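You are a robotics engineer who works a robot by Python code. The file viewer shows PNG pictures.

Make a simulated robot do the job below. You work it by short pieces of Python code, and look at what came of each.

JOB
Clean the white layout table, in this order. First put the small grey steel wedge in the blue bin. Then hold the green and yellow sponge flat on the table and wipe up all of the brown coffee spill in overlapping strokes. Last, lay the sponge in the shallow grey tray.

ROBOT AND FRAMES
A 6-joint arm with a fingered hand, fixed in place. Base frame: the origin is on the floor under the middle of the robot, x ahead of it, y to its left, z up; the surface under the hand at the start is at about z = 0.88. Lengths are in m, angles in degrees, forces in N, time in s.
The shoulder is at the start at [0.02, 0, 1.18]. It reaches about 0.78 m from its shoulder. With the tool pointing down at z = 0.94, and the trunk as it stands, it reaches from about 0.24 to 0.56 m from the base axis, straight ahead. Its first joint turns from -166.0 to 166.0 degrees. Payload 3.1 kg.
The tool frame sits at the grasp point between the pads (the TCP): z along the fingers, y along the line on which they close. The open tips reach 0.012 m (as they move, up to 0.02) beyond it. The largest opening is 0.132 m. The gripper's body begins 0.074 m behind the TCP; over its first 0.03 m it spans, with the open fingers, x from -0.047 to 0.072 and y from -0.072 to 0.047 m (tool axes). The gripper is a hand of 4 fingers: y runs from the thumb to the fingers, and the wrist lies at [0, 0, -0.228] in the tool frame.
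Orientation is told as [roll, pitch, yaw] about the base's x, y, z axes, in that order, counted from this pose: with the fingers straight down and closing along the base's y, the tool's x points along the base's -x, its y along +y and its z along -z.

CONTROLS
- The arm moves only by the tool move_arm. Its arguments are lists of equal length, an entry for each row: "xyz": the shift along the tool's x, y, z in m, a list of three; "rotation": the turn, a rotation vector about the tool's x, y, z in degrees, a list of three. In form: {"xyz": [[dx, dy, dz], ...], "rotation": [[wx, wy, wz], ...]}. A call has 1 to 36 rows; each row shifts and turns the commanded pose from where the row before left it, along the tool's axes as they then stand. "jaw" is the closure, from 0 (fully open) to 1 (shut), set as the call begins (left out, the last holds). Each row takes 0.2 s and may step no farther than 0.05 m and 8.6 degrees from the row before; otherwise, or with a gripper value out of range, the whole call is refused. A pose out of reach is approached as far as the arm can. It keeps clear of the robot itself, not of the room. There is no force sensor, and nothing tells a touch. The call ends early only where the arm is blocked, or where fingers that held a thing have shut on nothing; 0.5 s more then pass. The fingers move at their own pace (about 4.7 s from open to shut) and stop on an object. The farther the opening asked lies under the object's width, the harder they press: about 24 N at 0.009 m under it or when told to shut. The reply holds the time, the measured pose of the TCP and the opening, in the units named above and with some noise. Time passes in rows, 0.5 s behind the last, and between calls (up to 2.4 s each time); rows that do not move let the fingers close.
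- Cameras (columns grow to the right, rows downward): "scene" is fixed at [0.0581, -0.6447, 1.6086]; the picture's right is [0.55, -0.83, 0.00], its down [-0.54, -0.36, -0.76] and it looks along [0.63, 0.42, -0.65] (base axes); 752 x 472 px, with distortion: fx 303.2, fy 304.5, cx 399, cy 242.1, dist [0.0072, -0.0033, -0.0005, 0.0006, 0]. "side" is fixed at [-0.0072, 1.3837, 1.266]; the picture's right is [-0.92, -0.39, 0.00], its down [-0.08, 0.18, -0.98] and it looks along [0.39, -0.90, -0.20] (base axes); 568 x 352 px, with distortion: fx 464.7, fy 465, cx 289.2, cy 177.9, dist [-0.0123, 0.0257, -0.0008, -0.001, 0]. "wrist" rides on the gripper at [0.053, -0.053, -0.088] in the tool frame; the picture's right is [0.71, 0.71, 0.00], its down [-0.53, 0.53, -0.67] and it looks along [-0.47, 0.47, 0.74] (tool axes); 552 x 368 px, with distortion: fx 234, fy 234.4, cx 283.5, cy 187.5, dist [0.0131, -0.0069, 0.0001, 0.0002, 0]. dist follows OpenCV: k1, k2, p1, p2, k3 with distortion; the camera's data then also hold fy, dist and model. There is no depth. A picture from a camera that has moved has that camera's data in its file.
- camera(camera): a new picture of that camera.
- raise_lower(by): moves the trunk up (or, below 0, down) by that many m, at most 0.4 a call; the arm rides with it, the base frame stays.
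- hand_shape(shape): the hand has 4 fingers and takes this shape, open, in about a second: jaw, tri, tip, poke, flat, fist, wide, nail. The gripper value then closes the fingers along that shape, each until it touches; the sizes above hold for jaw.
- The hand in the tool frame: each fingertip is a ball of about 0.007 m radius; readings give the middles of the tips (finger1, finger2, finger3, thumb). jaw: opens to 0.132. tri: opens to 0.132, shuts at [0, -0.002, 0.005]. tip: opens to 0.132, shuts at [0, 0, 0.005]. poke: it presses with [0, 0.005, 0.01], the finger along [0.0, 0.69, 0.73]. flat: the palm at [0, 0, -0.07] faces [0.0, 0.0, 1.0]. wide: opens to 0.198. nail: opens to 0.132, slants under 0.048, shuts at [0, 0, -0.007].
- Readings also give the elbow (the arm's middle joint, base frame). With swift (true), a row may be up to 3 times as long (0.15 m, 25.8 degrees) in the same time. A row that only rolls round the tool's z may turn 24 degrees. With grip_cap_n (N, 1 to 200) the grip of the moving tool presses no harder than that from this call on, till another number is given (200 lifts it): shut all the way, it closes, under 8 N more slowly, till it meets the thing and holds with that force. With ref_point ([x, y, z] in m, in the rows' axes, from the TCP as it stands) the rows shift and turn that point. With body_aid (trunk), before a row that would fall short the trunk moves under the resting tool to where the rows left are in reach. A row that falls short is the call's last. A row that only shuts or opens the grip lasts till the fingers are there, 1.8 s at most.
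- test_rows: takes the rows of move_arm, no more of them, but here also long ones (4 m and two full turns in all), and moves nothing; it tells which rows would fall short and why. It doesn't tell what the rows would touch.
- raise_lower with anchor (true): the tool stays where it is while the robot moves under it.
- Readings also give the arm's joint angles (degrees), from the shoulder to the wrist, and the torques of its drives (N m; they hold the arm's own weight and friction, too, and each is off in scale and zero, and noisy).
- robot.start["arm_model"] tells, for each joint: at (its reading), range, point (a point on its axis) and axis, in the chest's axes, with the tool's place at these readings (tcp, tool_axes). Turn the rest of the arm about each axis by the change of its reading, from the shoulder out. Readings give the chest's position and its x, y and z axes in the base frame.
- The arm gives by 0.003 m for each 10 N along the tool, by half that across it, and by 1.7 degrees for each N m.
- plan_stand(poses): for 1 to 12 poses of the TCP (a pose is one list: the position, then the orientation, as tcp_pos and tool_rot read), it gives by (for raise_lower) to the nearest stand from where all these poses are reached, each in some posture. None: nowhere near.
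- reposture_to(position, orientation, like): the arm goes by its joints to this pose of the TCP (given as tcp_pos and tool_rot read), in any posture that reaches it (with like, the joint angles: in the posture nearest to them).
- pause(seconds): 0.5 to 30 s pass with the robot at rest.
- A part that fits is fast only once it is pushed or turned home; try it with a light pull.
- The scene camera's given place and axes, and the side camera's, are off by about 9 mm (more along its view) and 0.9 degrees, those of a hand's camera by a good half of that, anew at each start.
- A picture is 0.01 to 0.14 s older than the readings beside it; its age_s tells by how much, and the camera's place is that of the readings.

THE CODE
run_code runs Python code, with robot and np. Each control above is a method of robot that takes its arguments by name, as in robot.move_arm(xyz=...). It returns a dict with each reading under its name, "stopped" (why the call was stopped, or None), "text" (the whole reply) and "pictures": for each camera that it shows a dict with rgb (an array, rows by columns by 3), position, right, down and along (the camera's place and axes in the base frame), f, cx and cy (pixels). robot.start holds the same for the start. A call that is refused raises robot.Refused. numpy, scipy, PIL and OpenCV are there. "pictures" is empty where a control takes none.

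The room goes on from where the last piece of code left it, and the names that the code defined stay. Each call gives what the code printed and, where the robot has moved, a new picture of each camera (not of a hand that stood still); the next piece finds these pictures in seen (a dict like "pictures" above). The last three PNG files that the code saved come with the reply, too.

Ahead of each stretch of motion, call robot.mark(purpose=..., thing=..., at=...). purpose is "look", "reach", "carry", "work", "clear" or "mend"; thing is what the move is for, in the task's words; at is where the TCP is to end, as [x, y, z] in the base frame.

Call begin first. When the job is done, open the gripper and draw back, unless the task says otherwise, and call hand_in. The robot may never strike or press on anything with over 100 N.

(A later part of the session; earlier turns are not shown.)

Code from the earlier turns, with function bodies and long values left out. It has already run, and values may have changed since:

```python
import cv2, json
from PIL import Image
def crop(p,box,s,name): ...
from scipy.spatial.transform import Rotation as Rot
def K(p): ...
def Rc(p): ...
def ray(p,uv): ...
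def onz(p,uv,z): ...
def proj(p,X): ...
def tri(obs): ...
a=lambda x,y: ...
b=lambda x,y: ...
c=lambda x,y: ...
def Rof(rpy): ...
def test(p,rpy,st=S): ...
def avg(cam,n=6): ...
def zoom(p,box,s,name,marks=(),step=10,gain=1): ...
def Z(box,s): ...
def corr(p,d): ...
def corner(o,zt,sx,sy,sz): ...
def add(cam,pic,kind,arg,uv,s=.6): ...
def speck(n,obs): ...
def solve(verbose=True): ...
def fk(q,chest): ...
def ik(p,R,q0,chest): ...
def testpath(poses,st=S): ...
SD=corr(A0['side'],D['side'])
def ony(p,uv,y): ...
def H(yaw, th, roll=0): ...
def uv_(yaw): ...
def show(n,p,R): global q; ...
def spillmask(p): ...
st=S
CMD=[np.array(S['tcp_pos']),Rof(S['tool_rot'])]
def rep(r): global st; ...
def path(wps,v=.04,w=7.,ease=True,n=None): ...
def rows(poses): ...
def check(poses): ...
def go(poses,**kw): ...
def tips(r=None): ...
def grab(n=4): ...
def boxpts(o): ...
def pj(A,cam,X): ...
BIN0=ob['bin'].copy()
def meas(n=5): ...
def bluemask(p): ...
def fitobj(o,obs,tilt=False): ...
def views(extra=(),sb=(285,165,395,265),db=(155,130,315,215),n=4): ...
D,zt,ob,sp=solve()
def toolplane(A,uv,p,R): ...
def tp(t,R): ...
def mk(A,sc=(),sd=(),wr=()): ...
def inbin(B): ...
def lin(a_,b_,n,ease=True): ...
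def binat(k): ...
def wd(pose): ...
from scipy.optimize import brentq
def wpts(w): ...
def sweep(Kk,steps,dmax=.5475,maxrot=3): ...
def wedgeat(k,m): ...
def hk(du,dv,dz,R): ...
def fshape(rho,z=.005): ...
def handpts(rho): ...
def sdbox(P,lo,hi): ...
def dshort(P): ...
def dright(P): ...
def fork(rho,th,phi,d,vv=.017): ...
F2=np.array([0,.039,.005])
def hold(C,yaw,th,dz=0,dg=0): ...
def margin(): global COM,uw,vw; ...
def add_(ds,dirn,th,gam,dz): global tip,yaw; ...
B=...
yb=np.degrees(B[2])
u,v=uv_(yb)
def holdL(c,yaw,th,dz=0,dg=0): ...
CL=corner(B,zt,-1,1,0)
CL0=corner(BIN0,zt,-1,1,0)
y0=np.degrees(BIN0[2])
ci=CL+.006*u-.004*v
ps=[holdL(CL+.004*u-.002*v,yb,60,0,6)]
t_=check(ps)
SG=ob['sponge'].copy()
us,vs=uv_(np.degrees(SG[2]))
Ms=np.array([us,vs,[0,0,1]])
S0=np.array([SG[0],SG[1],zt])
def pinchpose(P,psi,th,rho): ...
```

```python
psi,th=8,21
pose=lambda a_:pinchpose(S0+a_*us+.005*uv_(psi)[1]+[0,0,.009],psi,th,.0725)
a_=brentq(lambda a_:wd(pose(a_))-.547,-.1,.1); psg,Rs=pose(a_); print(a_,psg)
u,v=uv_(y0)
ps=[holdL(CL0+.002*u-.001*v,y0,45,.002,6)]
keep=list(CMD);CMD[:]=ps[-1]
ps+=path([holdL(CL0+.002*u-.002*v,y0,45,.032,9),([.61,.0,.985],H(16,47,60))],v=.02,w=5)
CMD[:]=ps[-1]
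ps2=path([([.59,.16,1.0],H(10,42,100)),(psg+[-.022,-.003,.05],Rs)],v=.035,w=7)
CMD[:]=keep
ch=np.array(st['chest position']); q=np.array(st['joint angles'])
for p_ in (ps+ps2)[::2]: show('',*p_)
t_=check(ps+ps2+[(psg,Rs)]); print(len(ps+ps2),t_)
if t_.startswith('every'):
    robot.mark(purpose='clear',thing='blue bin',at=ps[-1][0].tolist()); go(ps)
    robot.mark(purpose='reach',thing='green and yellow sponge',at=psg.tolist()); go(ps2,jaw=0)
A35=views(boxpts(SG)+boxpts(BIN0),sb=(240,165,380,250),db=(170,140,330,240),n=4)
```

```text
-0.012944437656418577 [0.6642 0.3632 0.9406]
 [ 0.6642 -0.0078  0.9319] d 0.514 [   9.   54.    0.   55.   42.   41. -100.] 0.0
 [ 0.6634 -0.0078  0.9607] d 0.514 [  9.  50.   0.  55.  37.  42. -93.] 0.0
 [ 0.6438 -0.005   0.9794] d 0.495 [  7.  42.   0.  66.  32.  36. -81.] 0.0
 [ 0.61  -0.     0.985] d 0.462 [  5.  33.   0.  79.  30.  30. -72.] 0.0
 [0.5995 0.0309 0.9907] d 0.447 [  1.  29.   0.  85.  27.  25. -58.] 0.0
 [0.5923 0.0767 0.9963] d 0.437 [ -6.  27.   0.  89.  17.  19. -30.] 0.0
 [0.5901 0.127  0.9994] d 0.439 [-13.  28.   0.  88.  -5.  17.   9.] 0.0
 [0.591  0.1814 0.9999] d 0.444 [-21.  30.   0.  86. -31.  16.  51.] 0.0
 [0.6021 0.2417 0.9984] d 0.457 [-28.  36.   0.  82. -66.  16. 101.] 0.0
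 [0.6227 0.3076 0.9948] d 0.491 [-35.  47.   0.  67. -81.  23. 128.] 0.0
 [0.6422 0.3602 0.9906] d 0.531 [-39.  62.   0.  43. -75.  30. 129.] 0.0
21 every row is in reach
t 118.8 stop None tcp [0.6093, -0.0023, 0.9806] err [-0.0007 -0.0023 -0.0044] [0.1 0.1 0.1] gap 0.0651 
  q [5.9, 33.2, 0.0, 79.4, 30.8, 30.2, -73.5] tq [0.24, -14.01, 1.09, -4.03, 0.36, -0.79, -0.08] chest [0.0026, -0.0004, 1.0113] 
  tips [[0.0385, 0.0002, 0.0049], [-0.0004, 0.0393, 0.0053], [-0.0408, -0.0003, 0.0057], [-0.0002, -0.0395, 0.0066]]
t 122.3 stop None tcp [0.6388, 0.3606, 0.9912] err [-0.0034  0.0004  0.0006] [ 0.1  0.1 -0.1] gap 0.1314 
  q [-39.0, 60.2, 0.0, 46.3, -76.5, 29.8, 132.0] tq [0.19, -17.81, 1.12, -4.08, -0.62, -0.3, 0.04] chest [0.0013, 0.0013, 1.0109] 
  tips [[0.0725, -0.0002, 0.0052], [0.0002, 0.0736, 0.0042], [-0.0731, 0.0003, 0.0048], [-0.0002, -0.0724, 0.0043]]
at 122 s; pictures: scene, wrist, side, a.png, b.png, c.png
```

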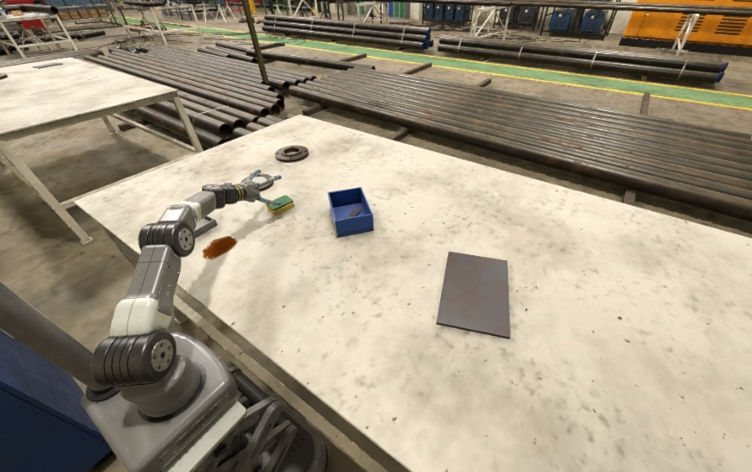

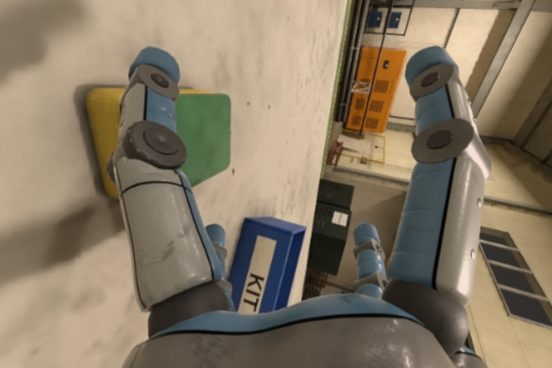

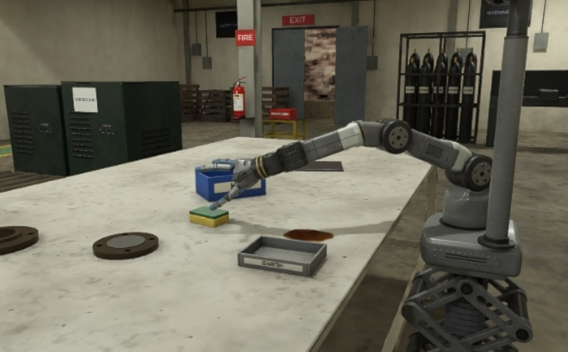

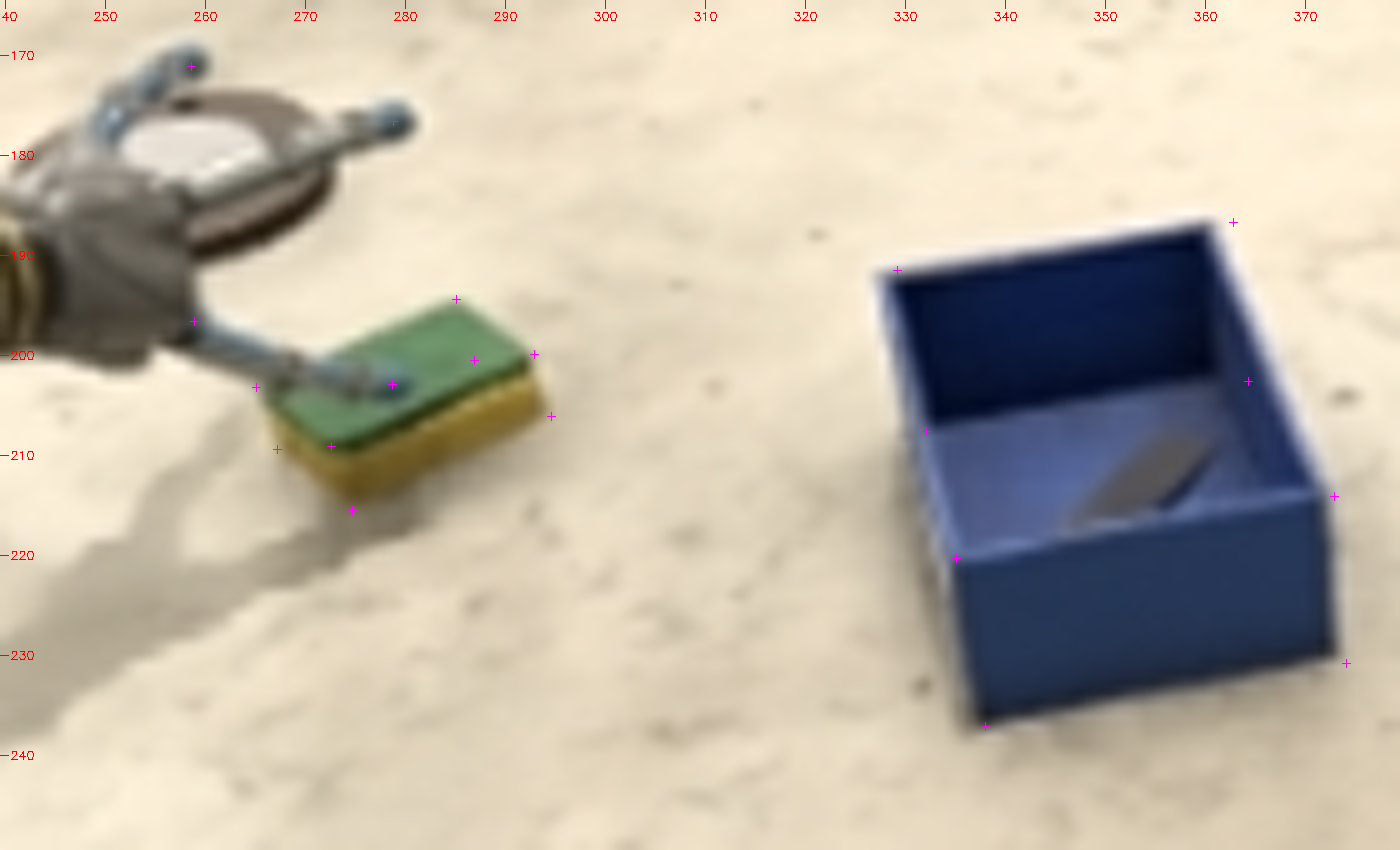

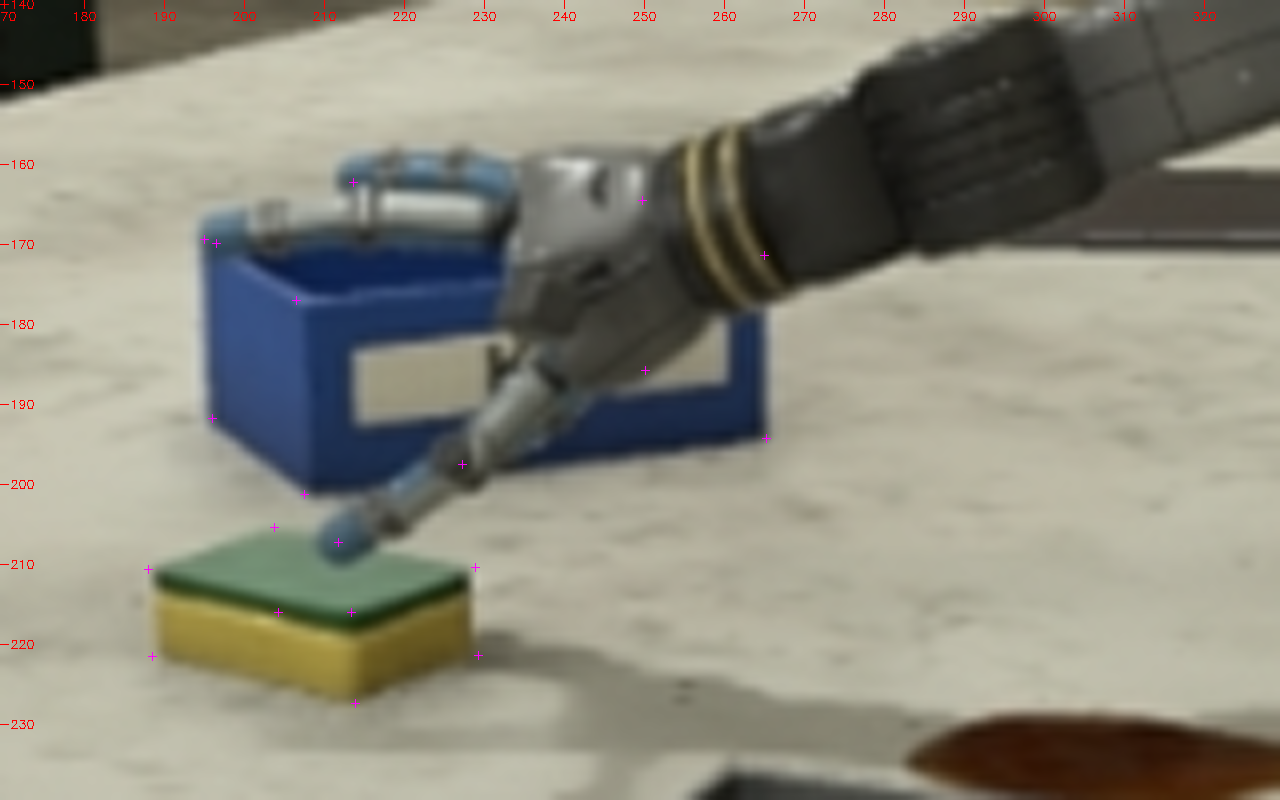

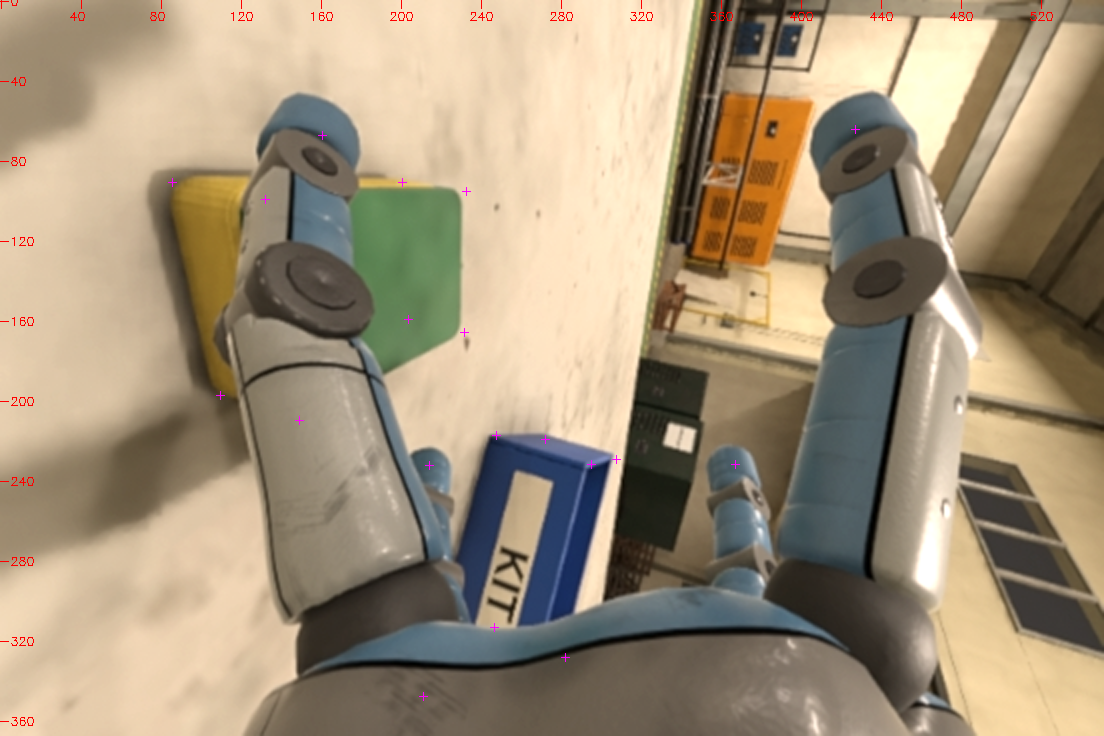

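```python
CMD[0]=CMD[0]+[-.0015,-.0005,-.001]
go(path([(psg+[-.004,0,.02],Rs),(psg,Rs)],v=.014)); print((tips()-S0)@Ms.T)
go([(psg-[0,0,d_],Rs) for d_ in(.001,.003,.005,.006,.006,.006,.006)],jaw=1,grip_cap_n=10); print((tips()-S0)@Ms.T)
A36=views(boxpts(SG),sb=(230,165,320,235),db=(170,160,300,240),n=3)
```

```text
t 124.0 stop None tcp [0.6666, 0.3634, 0.9416] err [0.0024 0.0002 0.001 ] [ 0.1  0.1 -0.1] gap 0.1314 
  q [-37.5, 75.7, 0.0, 26.0, -68.2, 29.8, 121.9] tq [0.42, -18.89, 1.05, -4.24, -0.48, -0.43, 0.0] chest [0.0015, 0.0013, 1.0109] 
  tips [[0.0725, -0.0002, 0.0052], [0.0002, 0.0736, 0.0042], [-0.0731, 0.0003, 0.0048], [-0.0002, -0.0724, 0.0043]]
[[ 0.007   0.0657  0.1056]
 [ 0.0386 -0.0327  0.1067]
 [ 0.0036 -0.0439  0.0098]
 [-0.0288  0.0538  0.0103]]
t 125.9 stop None tcp [0.6662, 0.3632, 0.9364] err [0.002  0.     0.0018] [ 0.1  0.1 -0. ] gap 0.0973 
  q [-37.5, 76.5, 0.0, 25.5, -68.7, 29.7, 122.5] tq [0.52, -18.61, 1.11, -4.3, -0.52, -0.4, 0.01] chest [0.0015, 0.0014, 1.0109] 
  tips [[0.0503, 0.0002, 0.0053], [0.0003, 0.0524, 0.0053], [-0.0578, 0.0001, 0.0057], [-0.0002, -0.0568, 0.0046]]
[[ 0.0063  0.0486  0.086 ]
 [ 0.0295 -0.0199  0.0872]
 [ 0.0044 -0.0323  0.0143]
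 [-0.0218  0.0443  0.0153]]
at 126 s; pictures: scene, wrist, side, a.png, b.png, c.png
```

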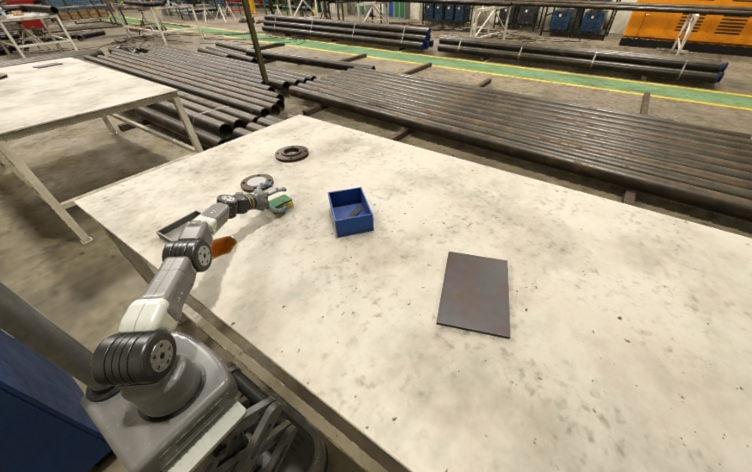

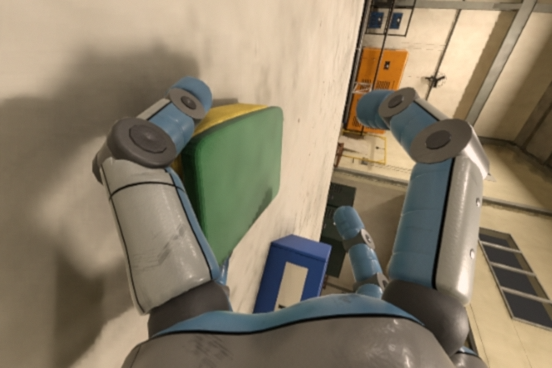

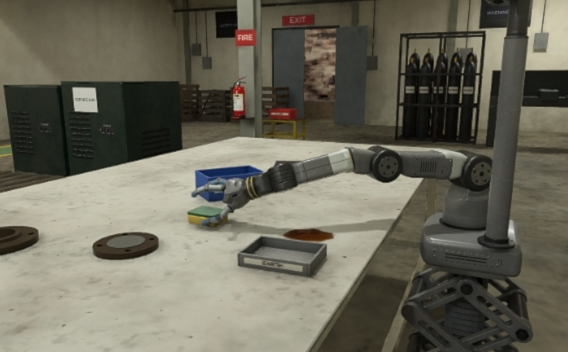

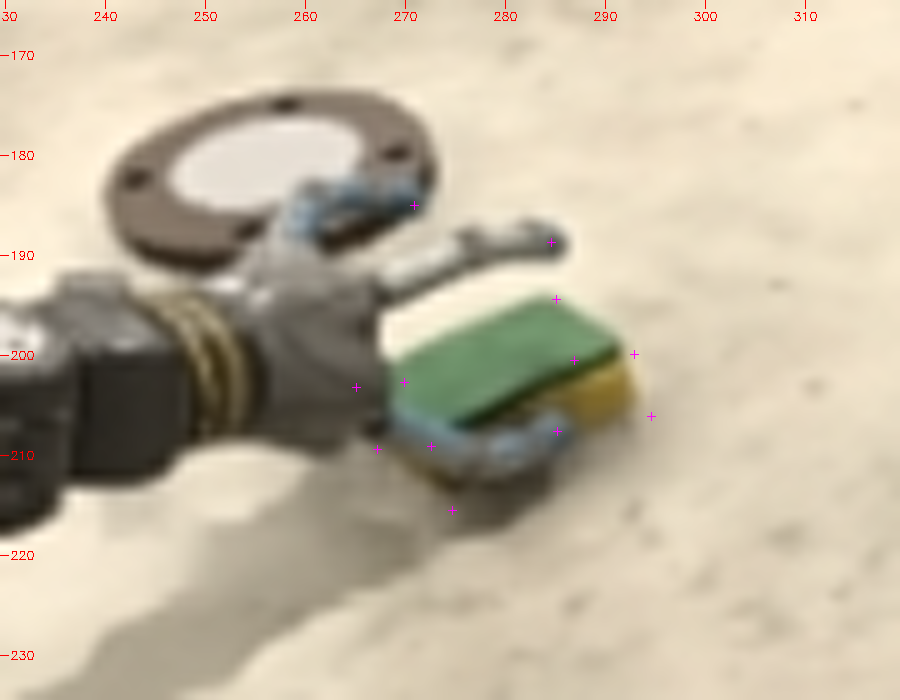

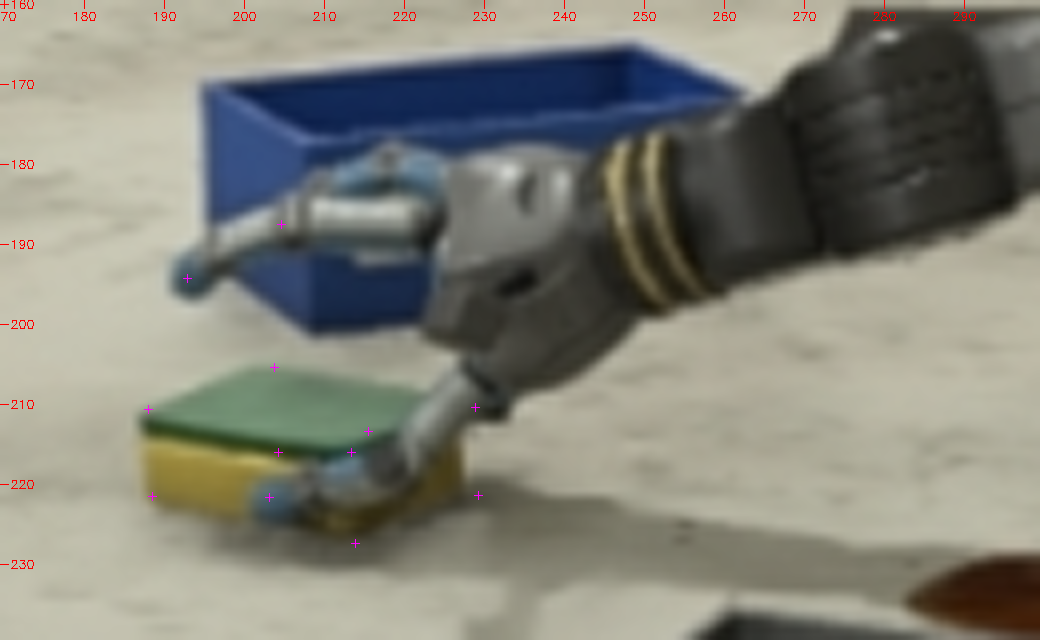

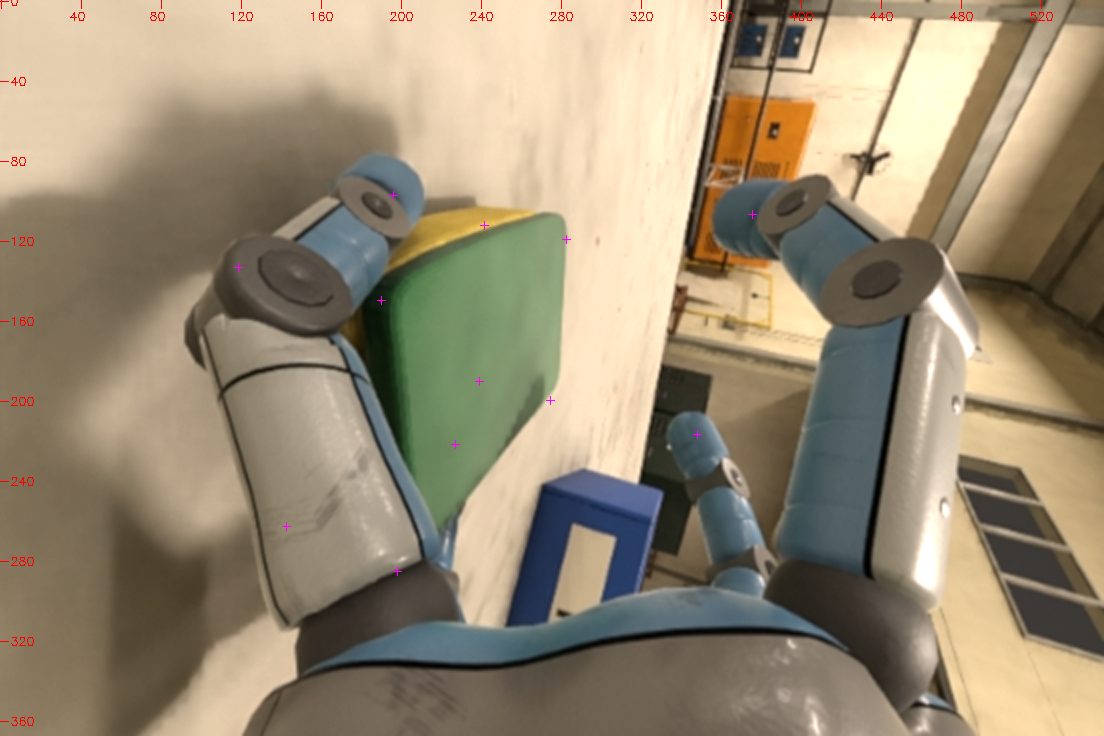

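```python
A=views(sb=(250,150,380,260),db=(155,130,345,235))
for k in A: Image.fromarray(cv2.resize(np.clip(A[k]['rgb'],0,255).astype(np.uint8),None,fx=2,fy=2,interpolation=cv2.INTER_CUBIC)).save('/tmp/full_'+k+'.png')
A=views(sb=(250,150,380,260),db=(155,130,345,235))
print(tips())
```

```text
[[0.6789 0.4007 0.9679]
 [0.6895 0.3292 0.9692]
 [0.6626 0.3214 0.8962]
 [0.6505 0.4015 0.8972]]
at 126 s; pictures: a.png, b.png, c.png
```

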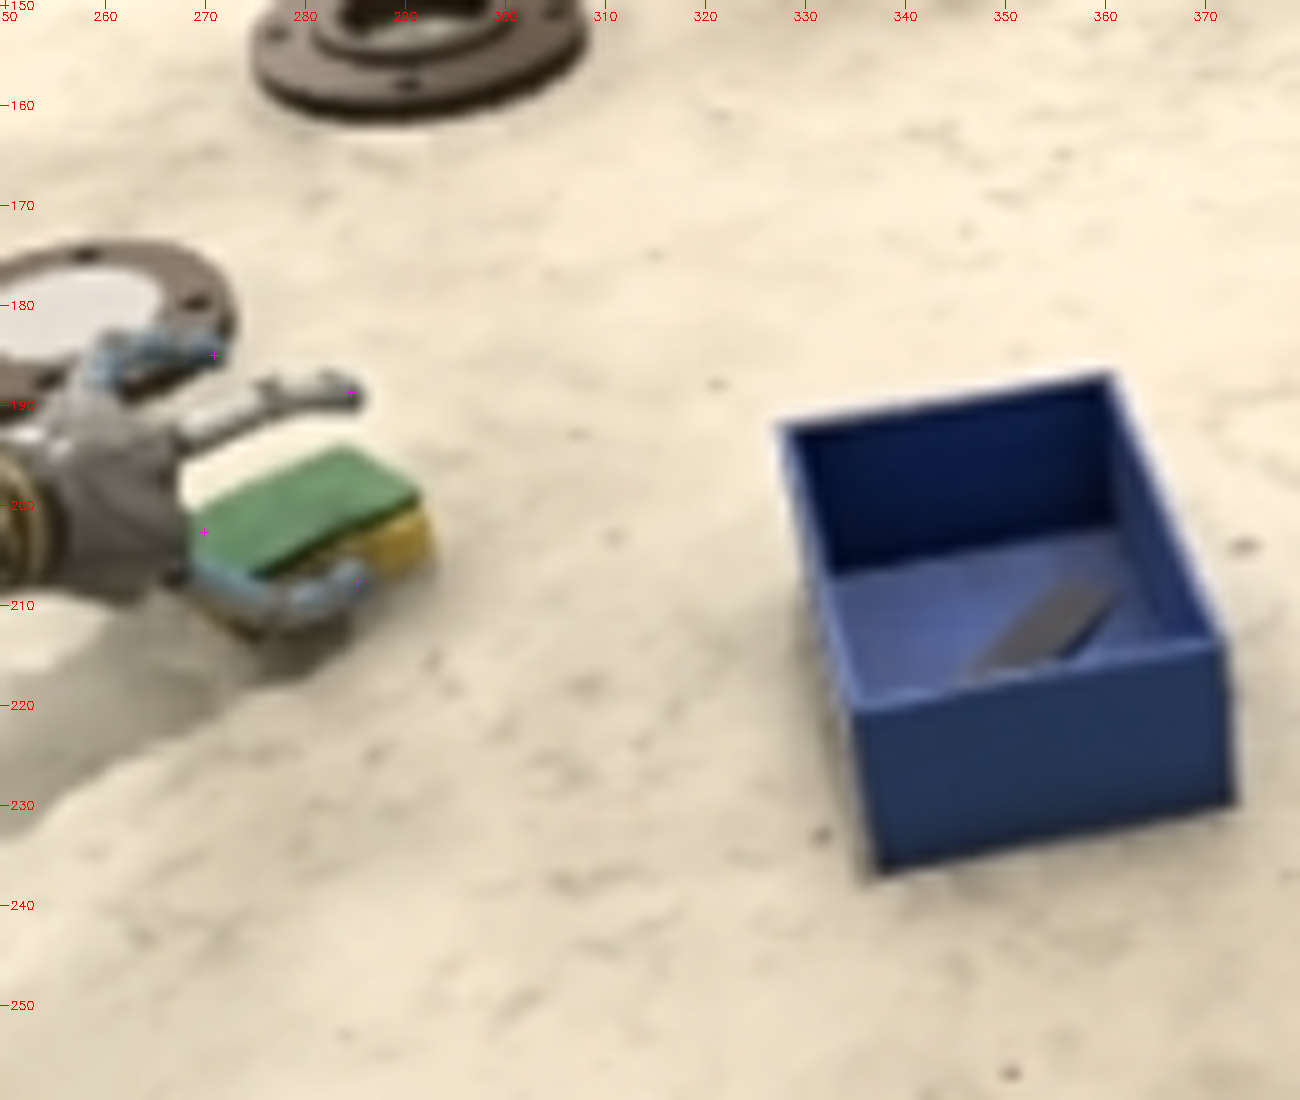

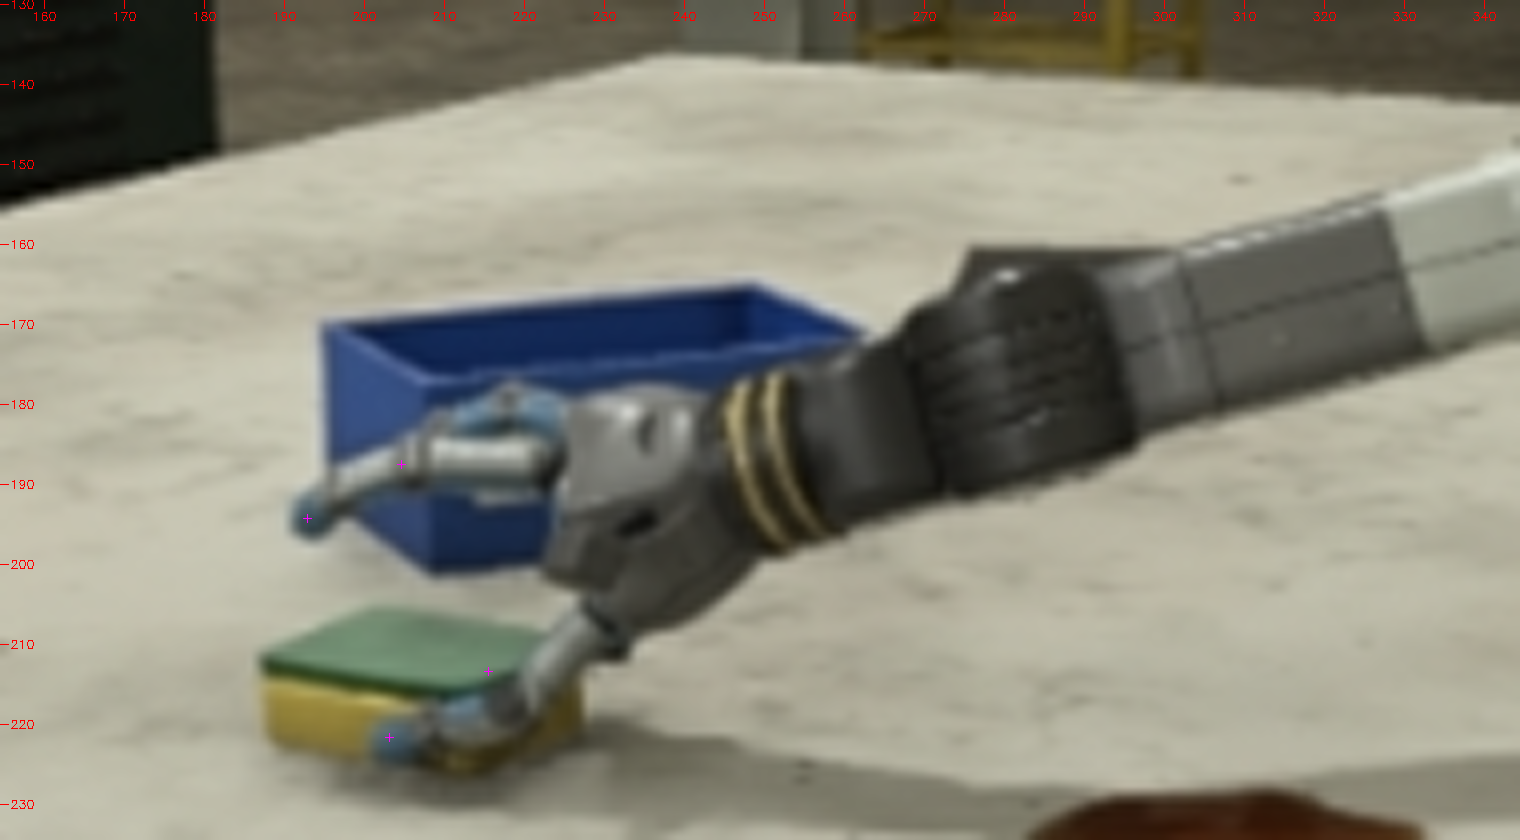

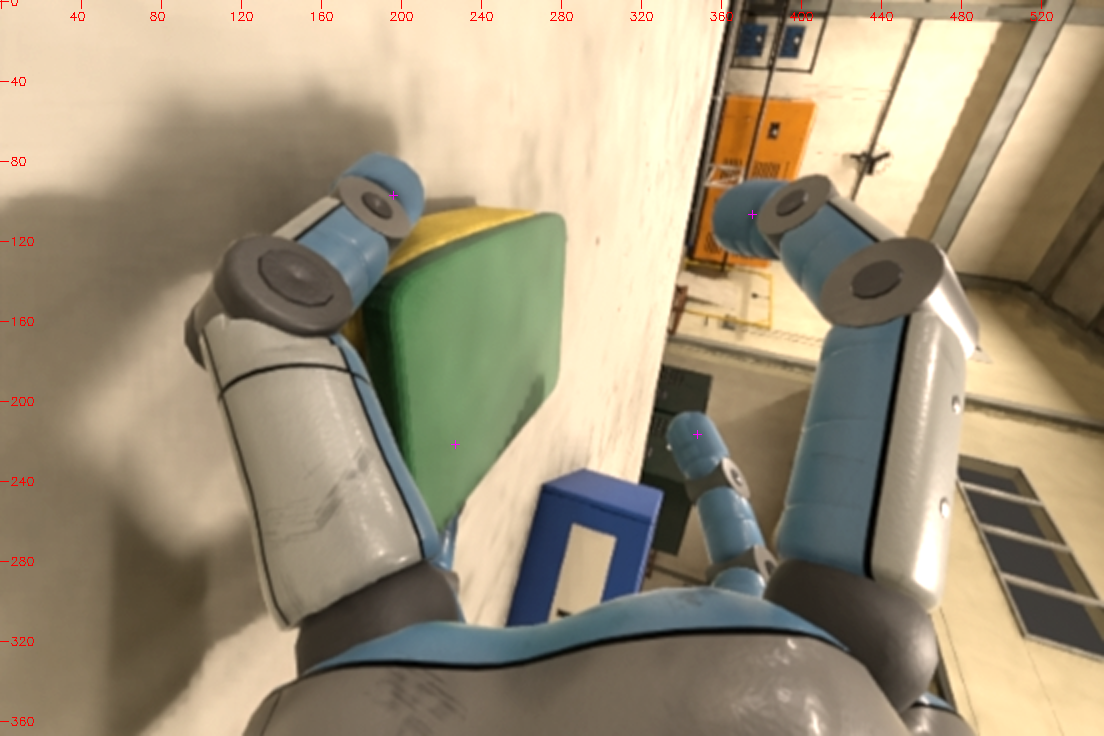

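View /tmp/full_scene.png

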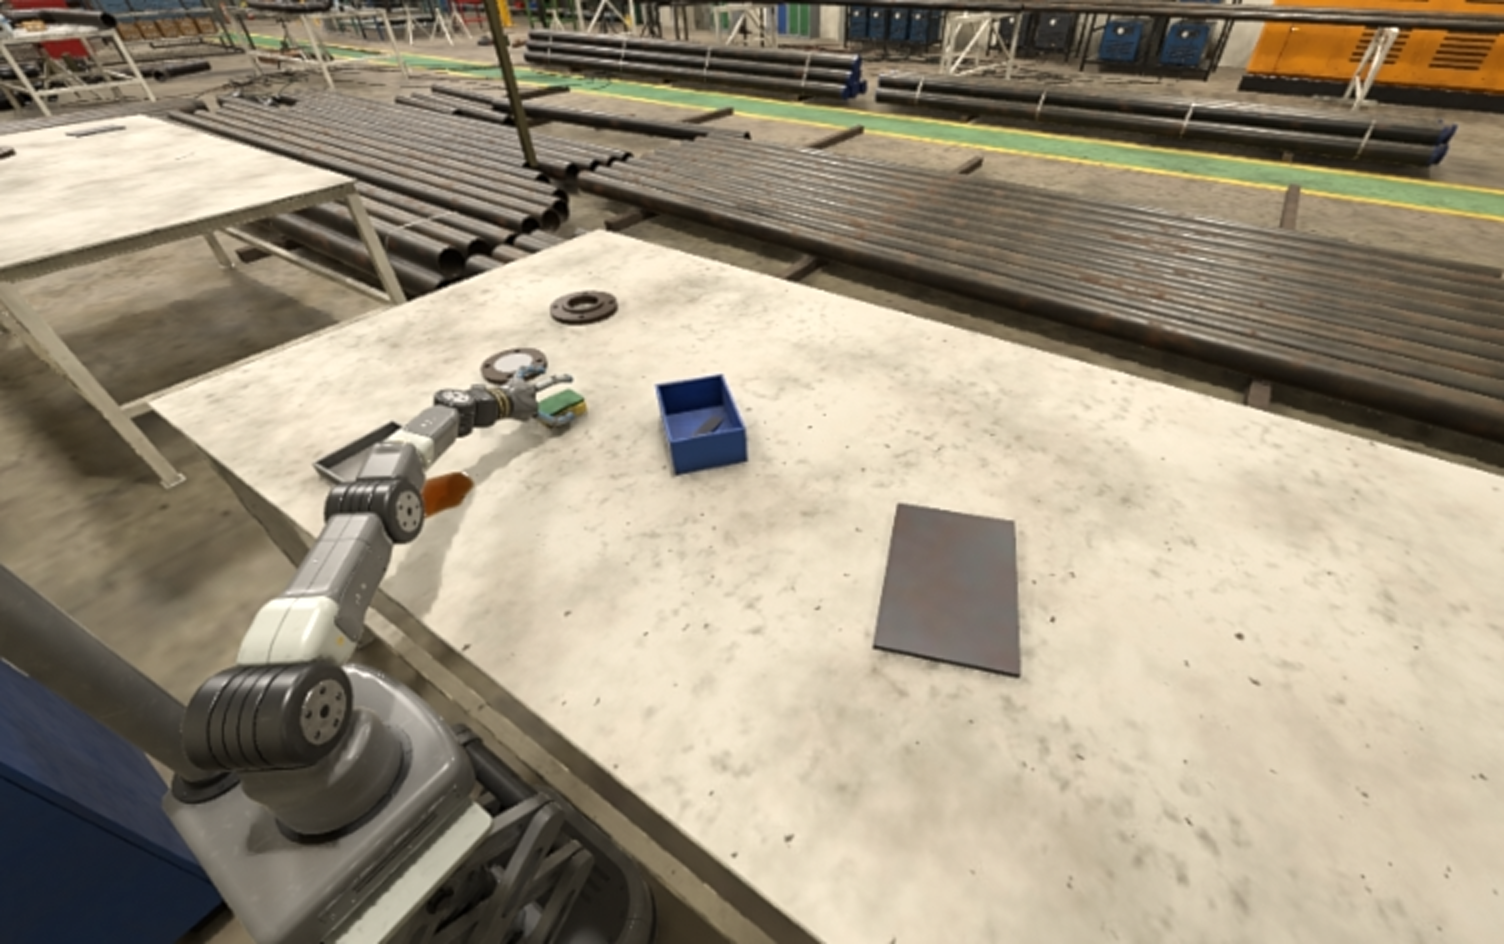

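```python
p0=CMD[0].copy()
p1=p0+np.array([-.012,-.002,.008]); p2=p0+np.array([-.06,-.01,.014])
ps=path([(p1,Rs),(p2,H(10,21,135))],v=.012)
print(len(ps),check(ps))
robot.mark(purpose='carry',thing='sponge',at=p2.tolist())
r=go(ps)
A=views(sb=(230,160,340,260),db=(175,150,335,250))
```

```text
7 every row is in reach
t 128.1 stop None tcp [0.6047, 0.3529, 0.9509] err [ 0.0005 -0.0003  0.0023] [0.3 0.  0.1] gap 0.0697 
  q [-40.0, 53.3, 0.0, 68.6, -105.1, 28.7, 164.1] tq [0.52, -15.9, 1.04, -4.26, -0.31, 0.35, -0.05] chest [0.0013, 0.0013, 1.0108] 
  tips [[0.0203, -0.0001, 0.0059], [0.0, 0.0194, 0.0059], [-0.0524, -0.0002, 0.0049], [-0.0006, -0.0602, 0.0046]]
at 128 s; pictures: scene, wrist, side, a.png, b.png, c.png
```

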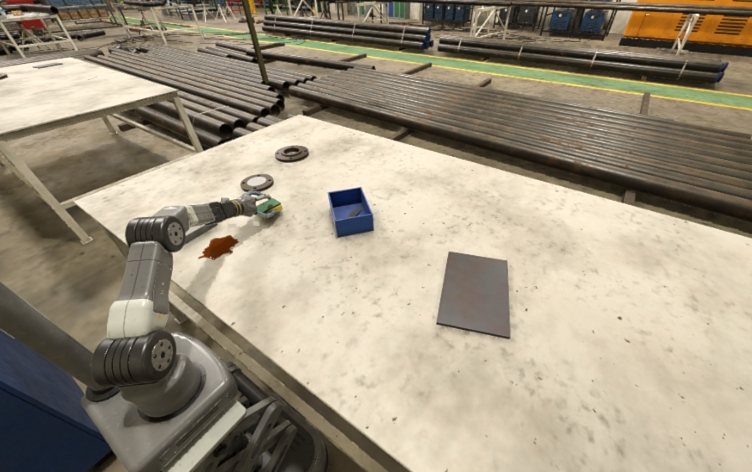

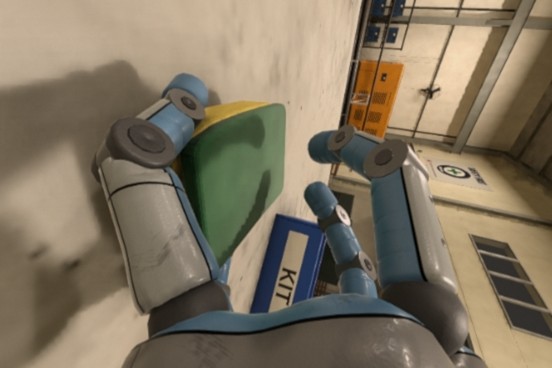

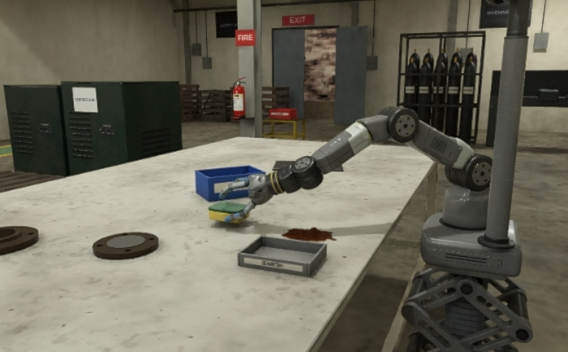

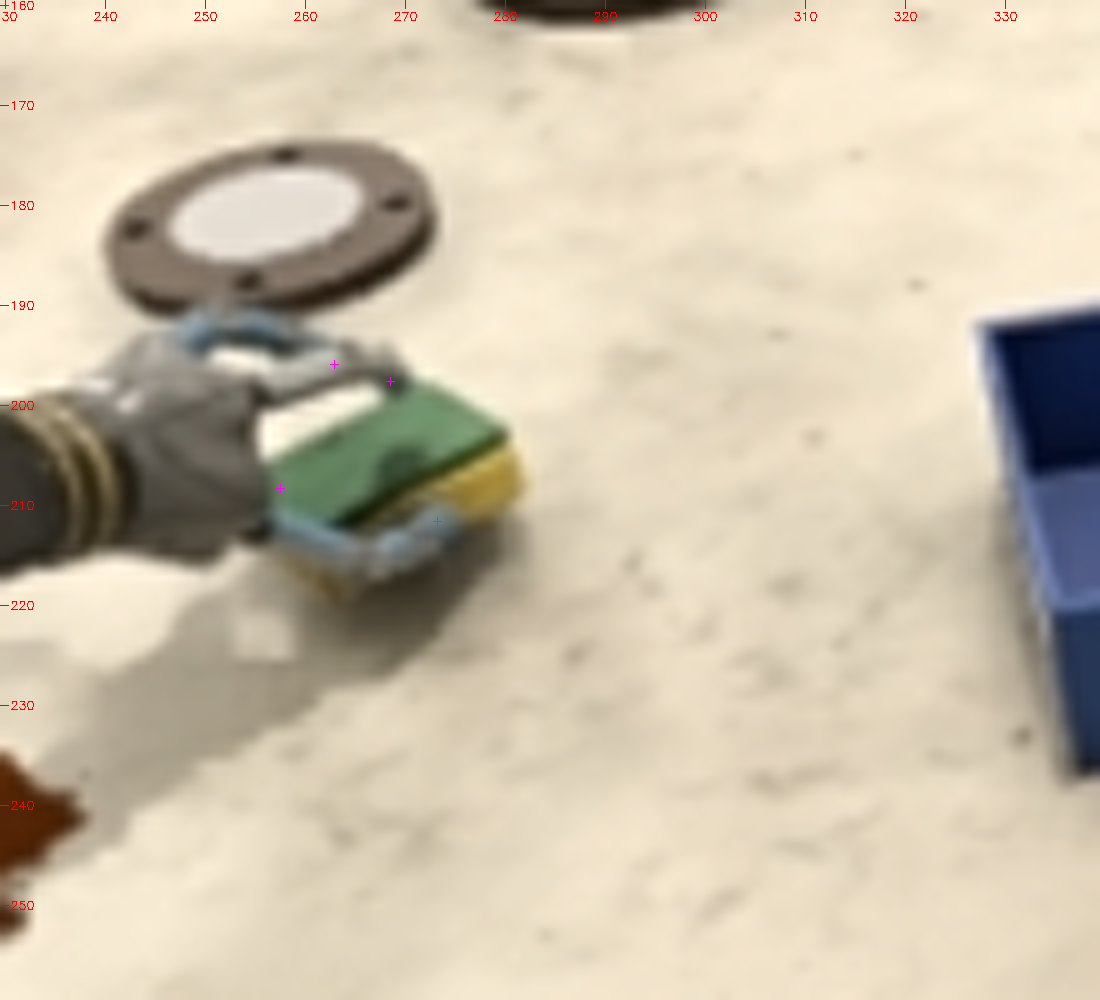

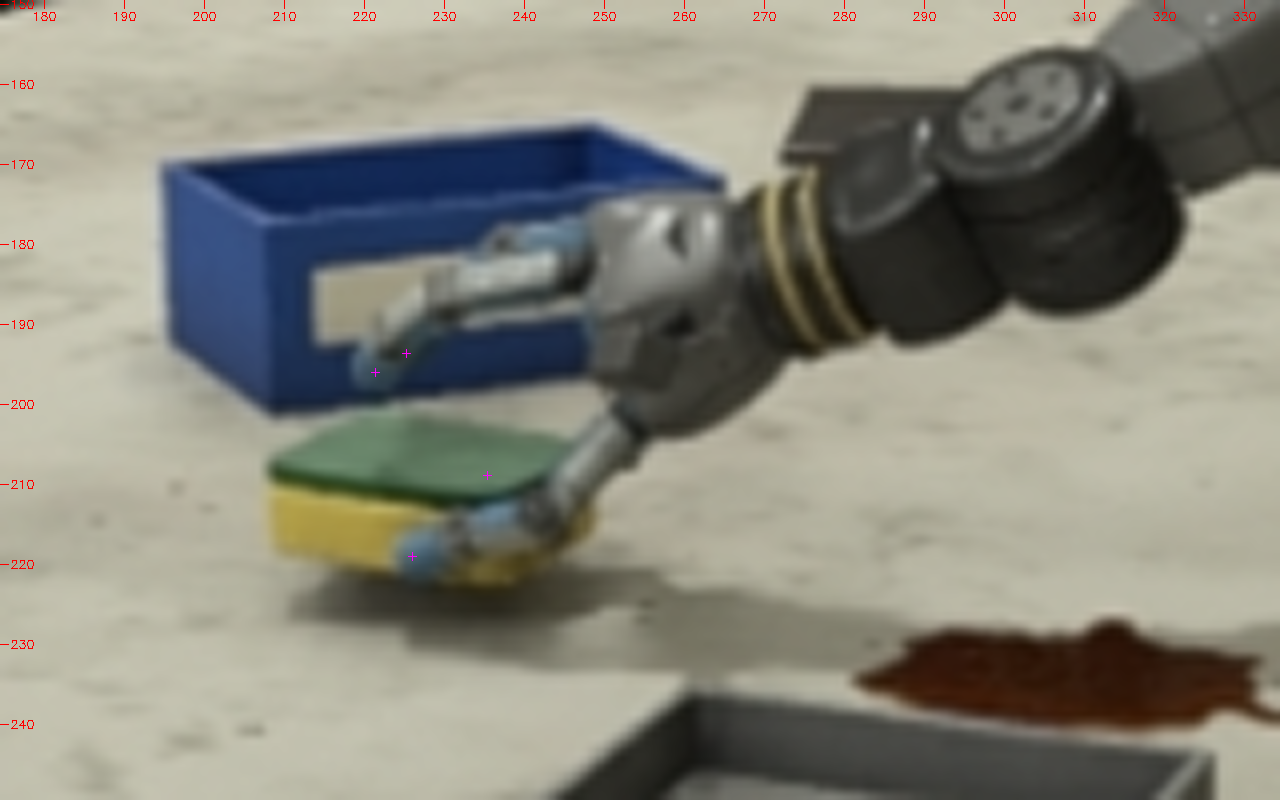

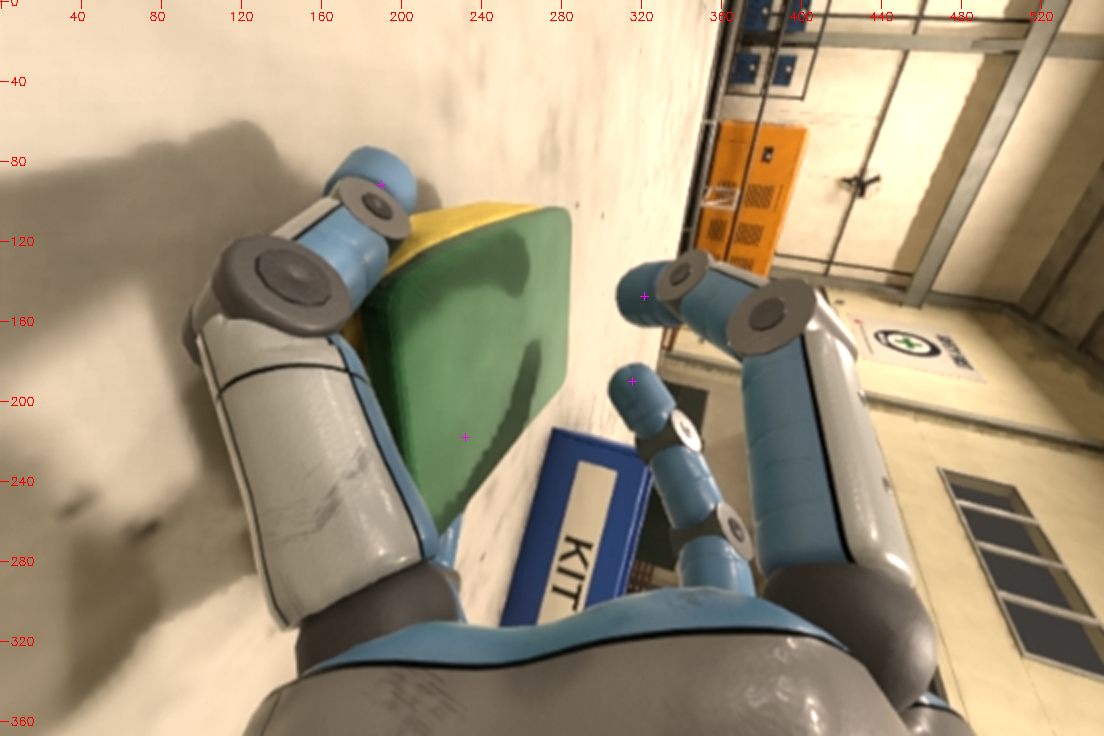

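```python
from scipy.optimize import least_squares
from scipy.spatial import ConvexHull
def sponge_pts(L=.092,W=.061,Hh=.031,rc=.007,zs=None):
    P=[]
    for sx,sy,a0 in((1,1,0),(-1,1,90),(-1,-1,180),(1,-1,270)):
        for a in np.radians(np.linspace(a0,a0+90,5)):
            P.append([sx*(L/2-rc)+rc*np.cos(a),sy*(W/2-rc)+rc*np.sin(a)])
    P=np.array(P)
    return np.concatenate([np.c_[P,np.full(len(P),z)] for z in (zs or(-Hh/2,Hh/2))])
def hull_d(uv,pts):
    e=ConvexHull(uv).equations; return (np.array(pts)@e[:,:2].T+e[:,2]).max(1)
def fit_sp(A,obs,x0,dims=False):
    def res(x):
        d=x[6:9] if dims else SD
        X=sponge_pts(*d)@Rot.from_euler('xyz',x[3:6]).as_matrix().T+x[:3]
        return np.concatenate([hull_d(pj(A,c,X),o)*(.35 if c=='wrist' else 1) for c,o in obs.items()])
    s=least_squares(res,np.r_[x0,SD] if dims else x0,x_scale=[.001]*3+[.02]*3+([.001]*3 if dims else []),loss='soft_l1',f_scale=.5)
    print('centre',s.x[:3].round(4),'rpy',np.degrees(s.x[3:6]).round(1),'dims',s.x[6:].round(4),'rms',np.sqrt(np.mean(s.fun**2)).round(2)); return s.x
SD=np.array([.092,.061,.031])
def un(o,s,P): return np.array(P)/s+np.array(o)-.5
obs={'wrist':un((0,0),2,[(415,214),(460,205),(500,202),(550,207),(568,215),(571,260),(570,320),(566,372),(530,420),(490,467),(450,515)]),
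'scene':un((230,160),10,[(268,466),(330,432),(430,385),(470,406),(508,430),(518,460),(523,490),(480,517),(340,600),(300,575)]),
'side':un((175,150),8,[(270,468),(272,500),(274,548),(330,560),(385,570),(500,585),(560,553),(595,520),(320,440),(380,416),(450,424),(540,440)])}
x=fit_sp(A,obs,np.r_[.605,.35,.913,0,0,-.1]); x2=fit_sp(A,obs,x,True)
Rsp=Rot.from_euler('xyz',x2[3:6]).as_matrix()
print('tips in sponge frame',((tips()-x2[:3])@Rsp).round(4))
print(fshape(.056),fshape(.007),fshape(.073))
for cam in('scene','side'):
    m=spillmask(A[cam]); 
    if cam=='scene': m[:225]=0;m[270:]=0;m[:,:190]=0;m[:,250:]=0
    else: m[:220]=0;m[245:]=0;m[:,:270]=0;m[:,345:]=0
    v,u=np.nonzero(m); P=np.array([onz(corr(A[cam],D[cam]),(a,b),zt) for a,b in zip(u,v)]); print(cam,len(P),P.min(0),P.max(0),P.mean(0))
def topview(A,cam,x0=.25,x1=.55,y0=.2,y1=.62,s=.0005,z=None):
    xs=np.arange(x1,x0,-s); ys=np.arange(y1,y0,-s); X,Y=np.meshgrid(xs,ys,indexing='ij')
    uv=pj(A,cam,np.c_[X.ravel(),Y.ravel(),np.full(X.size,z or zt)]).reshape(*X.shape,2).astype(np.float32)
    im=cv2.remap(np.clip(A[cam]['rgb'],0,255).astype(np.uint8),uv[...,0],uv[...,1],cv2.INTER_CUBIC)
    for x in np.arange(np.ceil(x0*20)/20,x1,.05): r_=int((x1-x)/s); cv2.line(im,(0,r_),(im.shape[1],r_),(0,120,255),1); cv2.putText(im,'x%.2f'%x,(2,r_-2),0,.4,(255,0,0),1)
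    for y in np.arange(np.ceil(y0*20)/20,y1,.05): c_=int((y1-y)/s); cv2.line(im,(c_,0),(c_,im.shape[0]),(0,120,255),1); cv2.putText(im,'y%.2f'%y,(c_+2,12),0,.4,(255,0,0),1)
    return im
Image.fromarray(topview(A,'scene')).save('a.png'); Image.fromarray(topview(A,'side')).save('b.png')
Apre=A
```

```text
centre [0.6039 0.3506 0.915 ] rpy [-1.1 -0.1 -4. ] dims [] rms 0.31
centre [0.6036 0.3505 0.9153] rpy [-3.3 -0.9 -4.1] dims [0.0922 0.0627 0.0279] rms 0.2
tips in sponge frame [[ 0.0084  0.0163  0.0478]
 [ 0.0151 -0.011   0.0454]
 [ 0.0014 -0.0352 -0.0031]
 [-0.0203  0.0411 -0.0033]]
[[ 0.035  -0.073 ]
 [ 0.0614 -0.0404]
 [ 0.0607 -0.0124]
 [ 0.056   0.005 ]] [[ 0.035  -0.073 ]
 [ 0.0353 -0.031 ]
 [ 0.0197 -0.0077]
 [ 0.007   0.005 ]] [[ 0.035  -0.073 ]
 [ 0.0596 -0.0389]
 [ 0.0688 -0.0125]
 [ 0.073   0.005 ]]
scene 412 [0.3222 0.2938 0.8819] [0.4351 0.3994 0.8819] [0.3789 0.3466 0.8819]
side 76 [0.3209 0.3391 0.8819] [0.4191 0.3849 0.8819] [0.3621 0.3675 0.8819]
at 128 s; pictures: a.png, b.png
```

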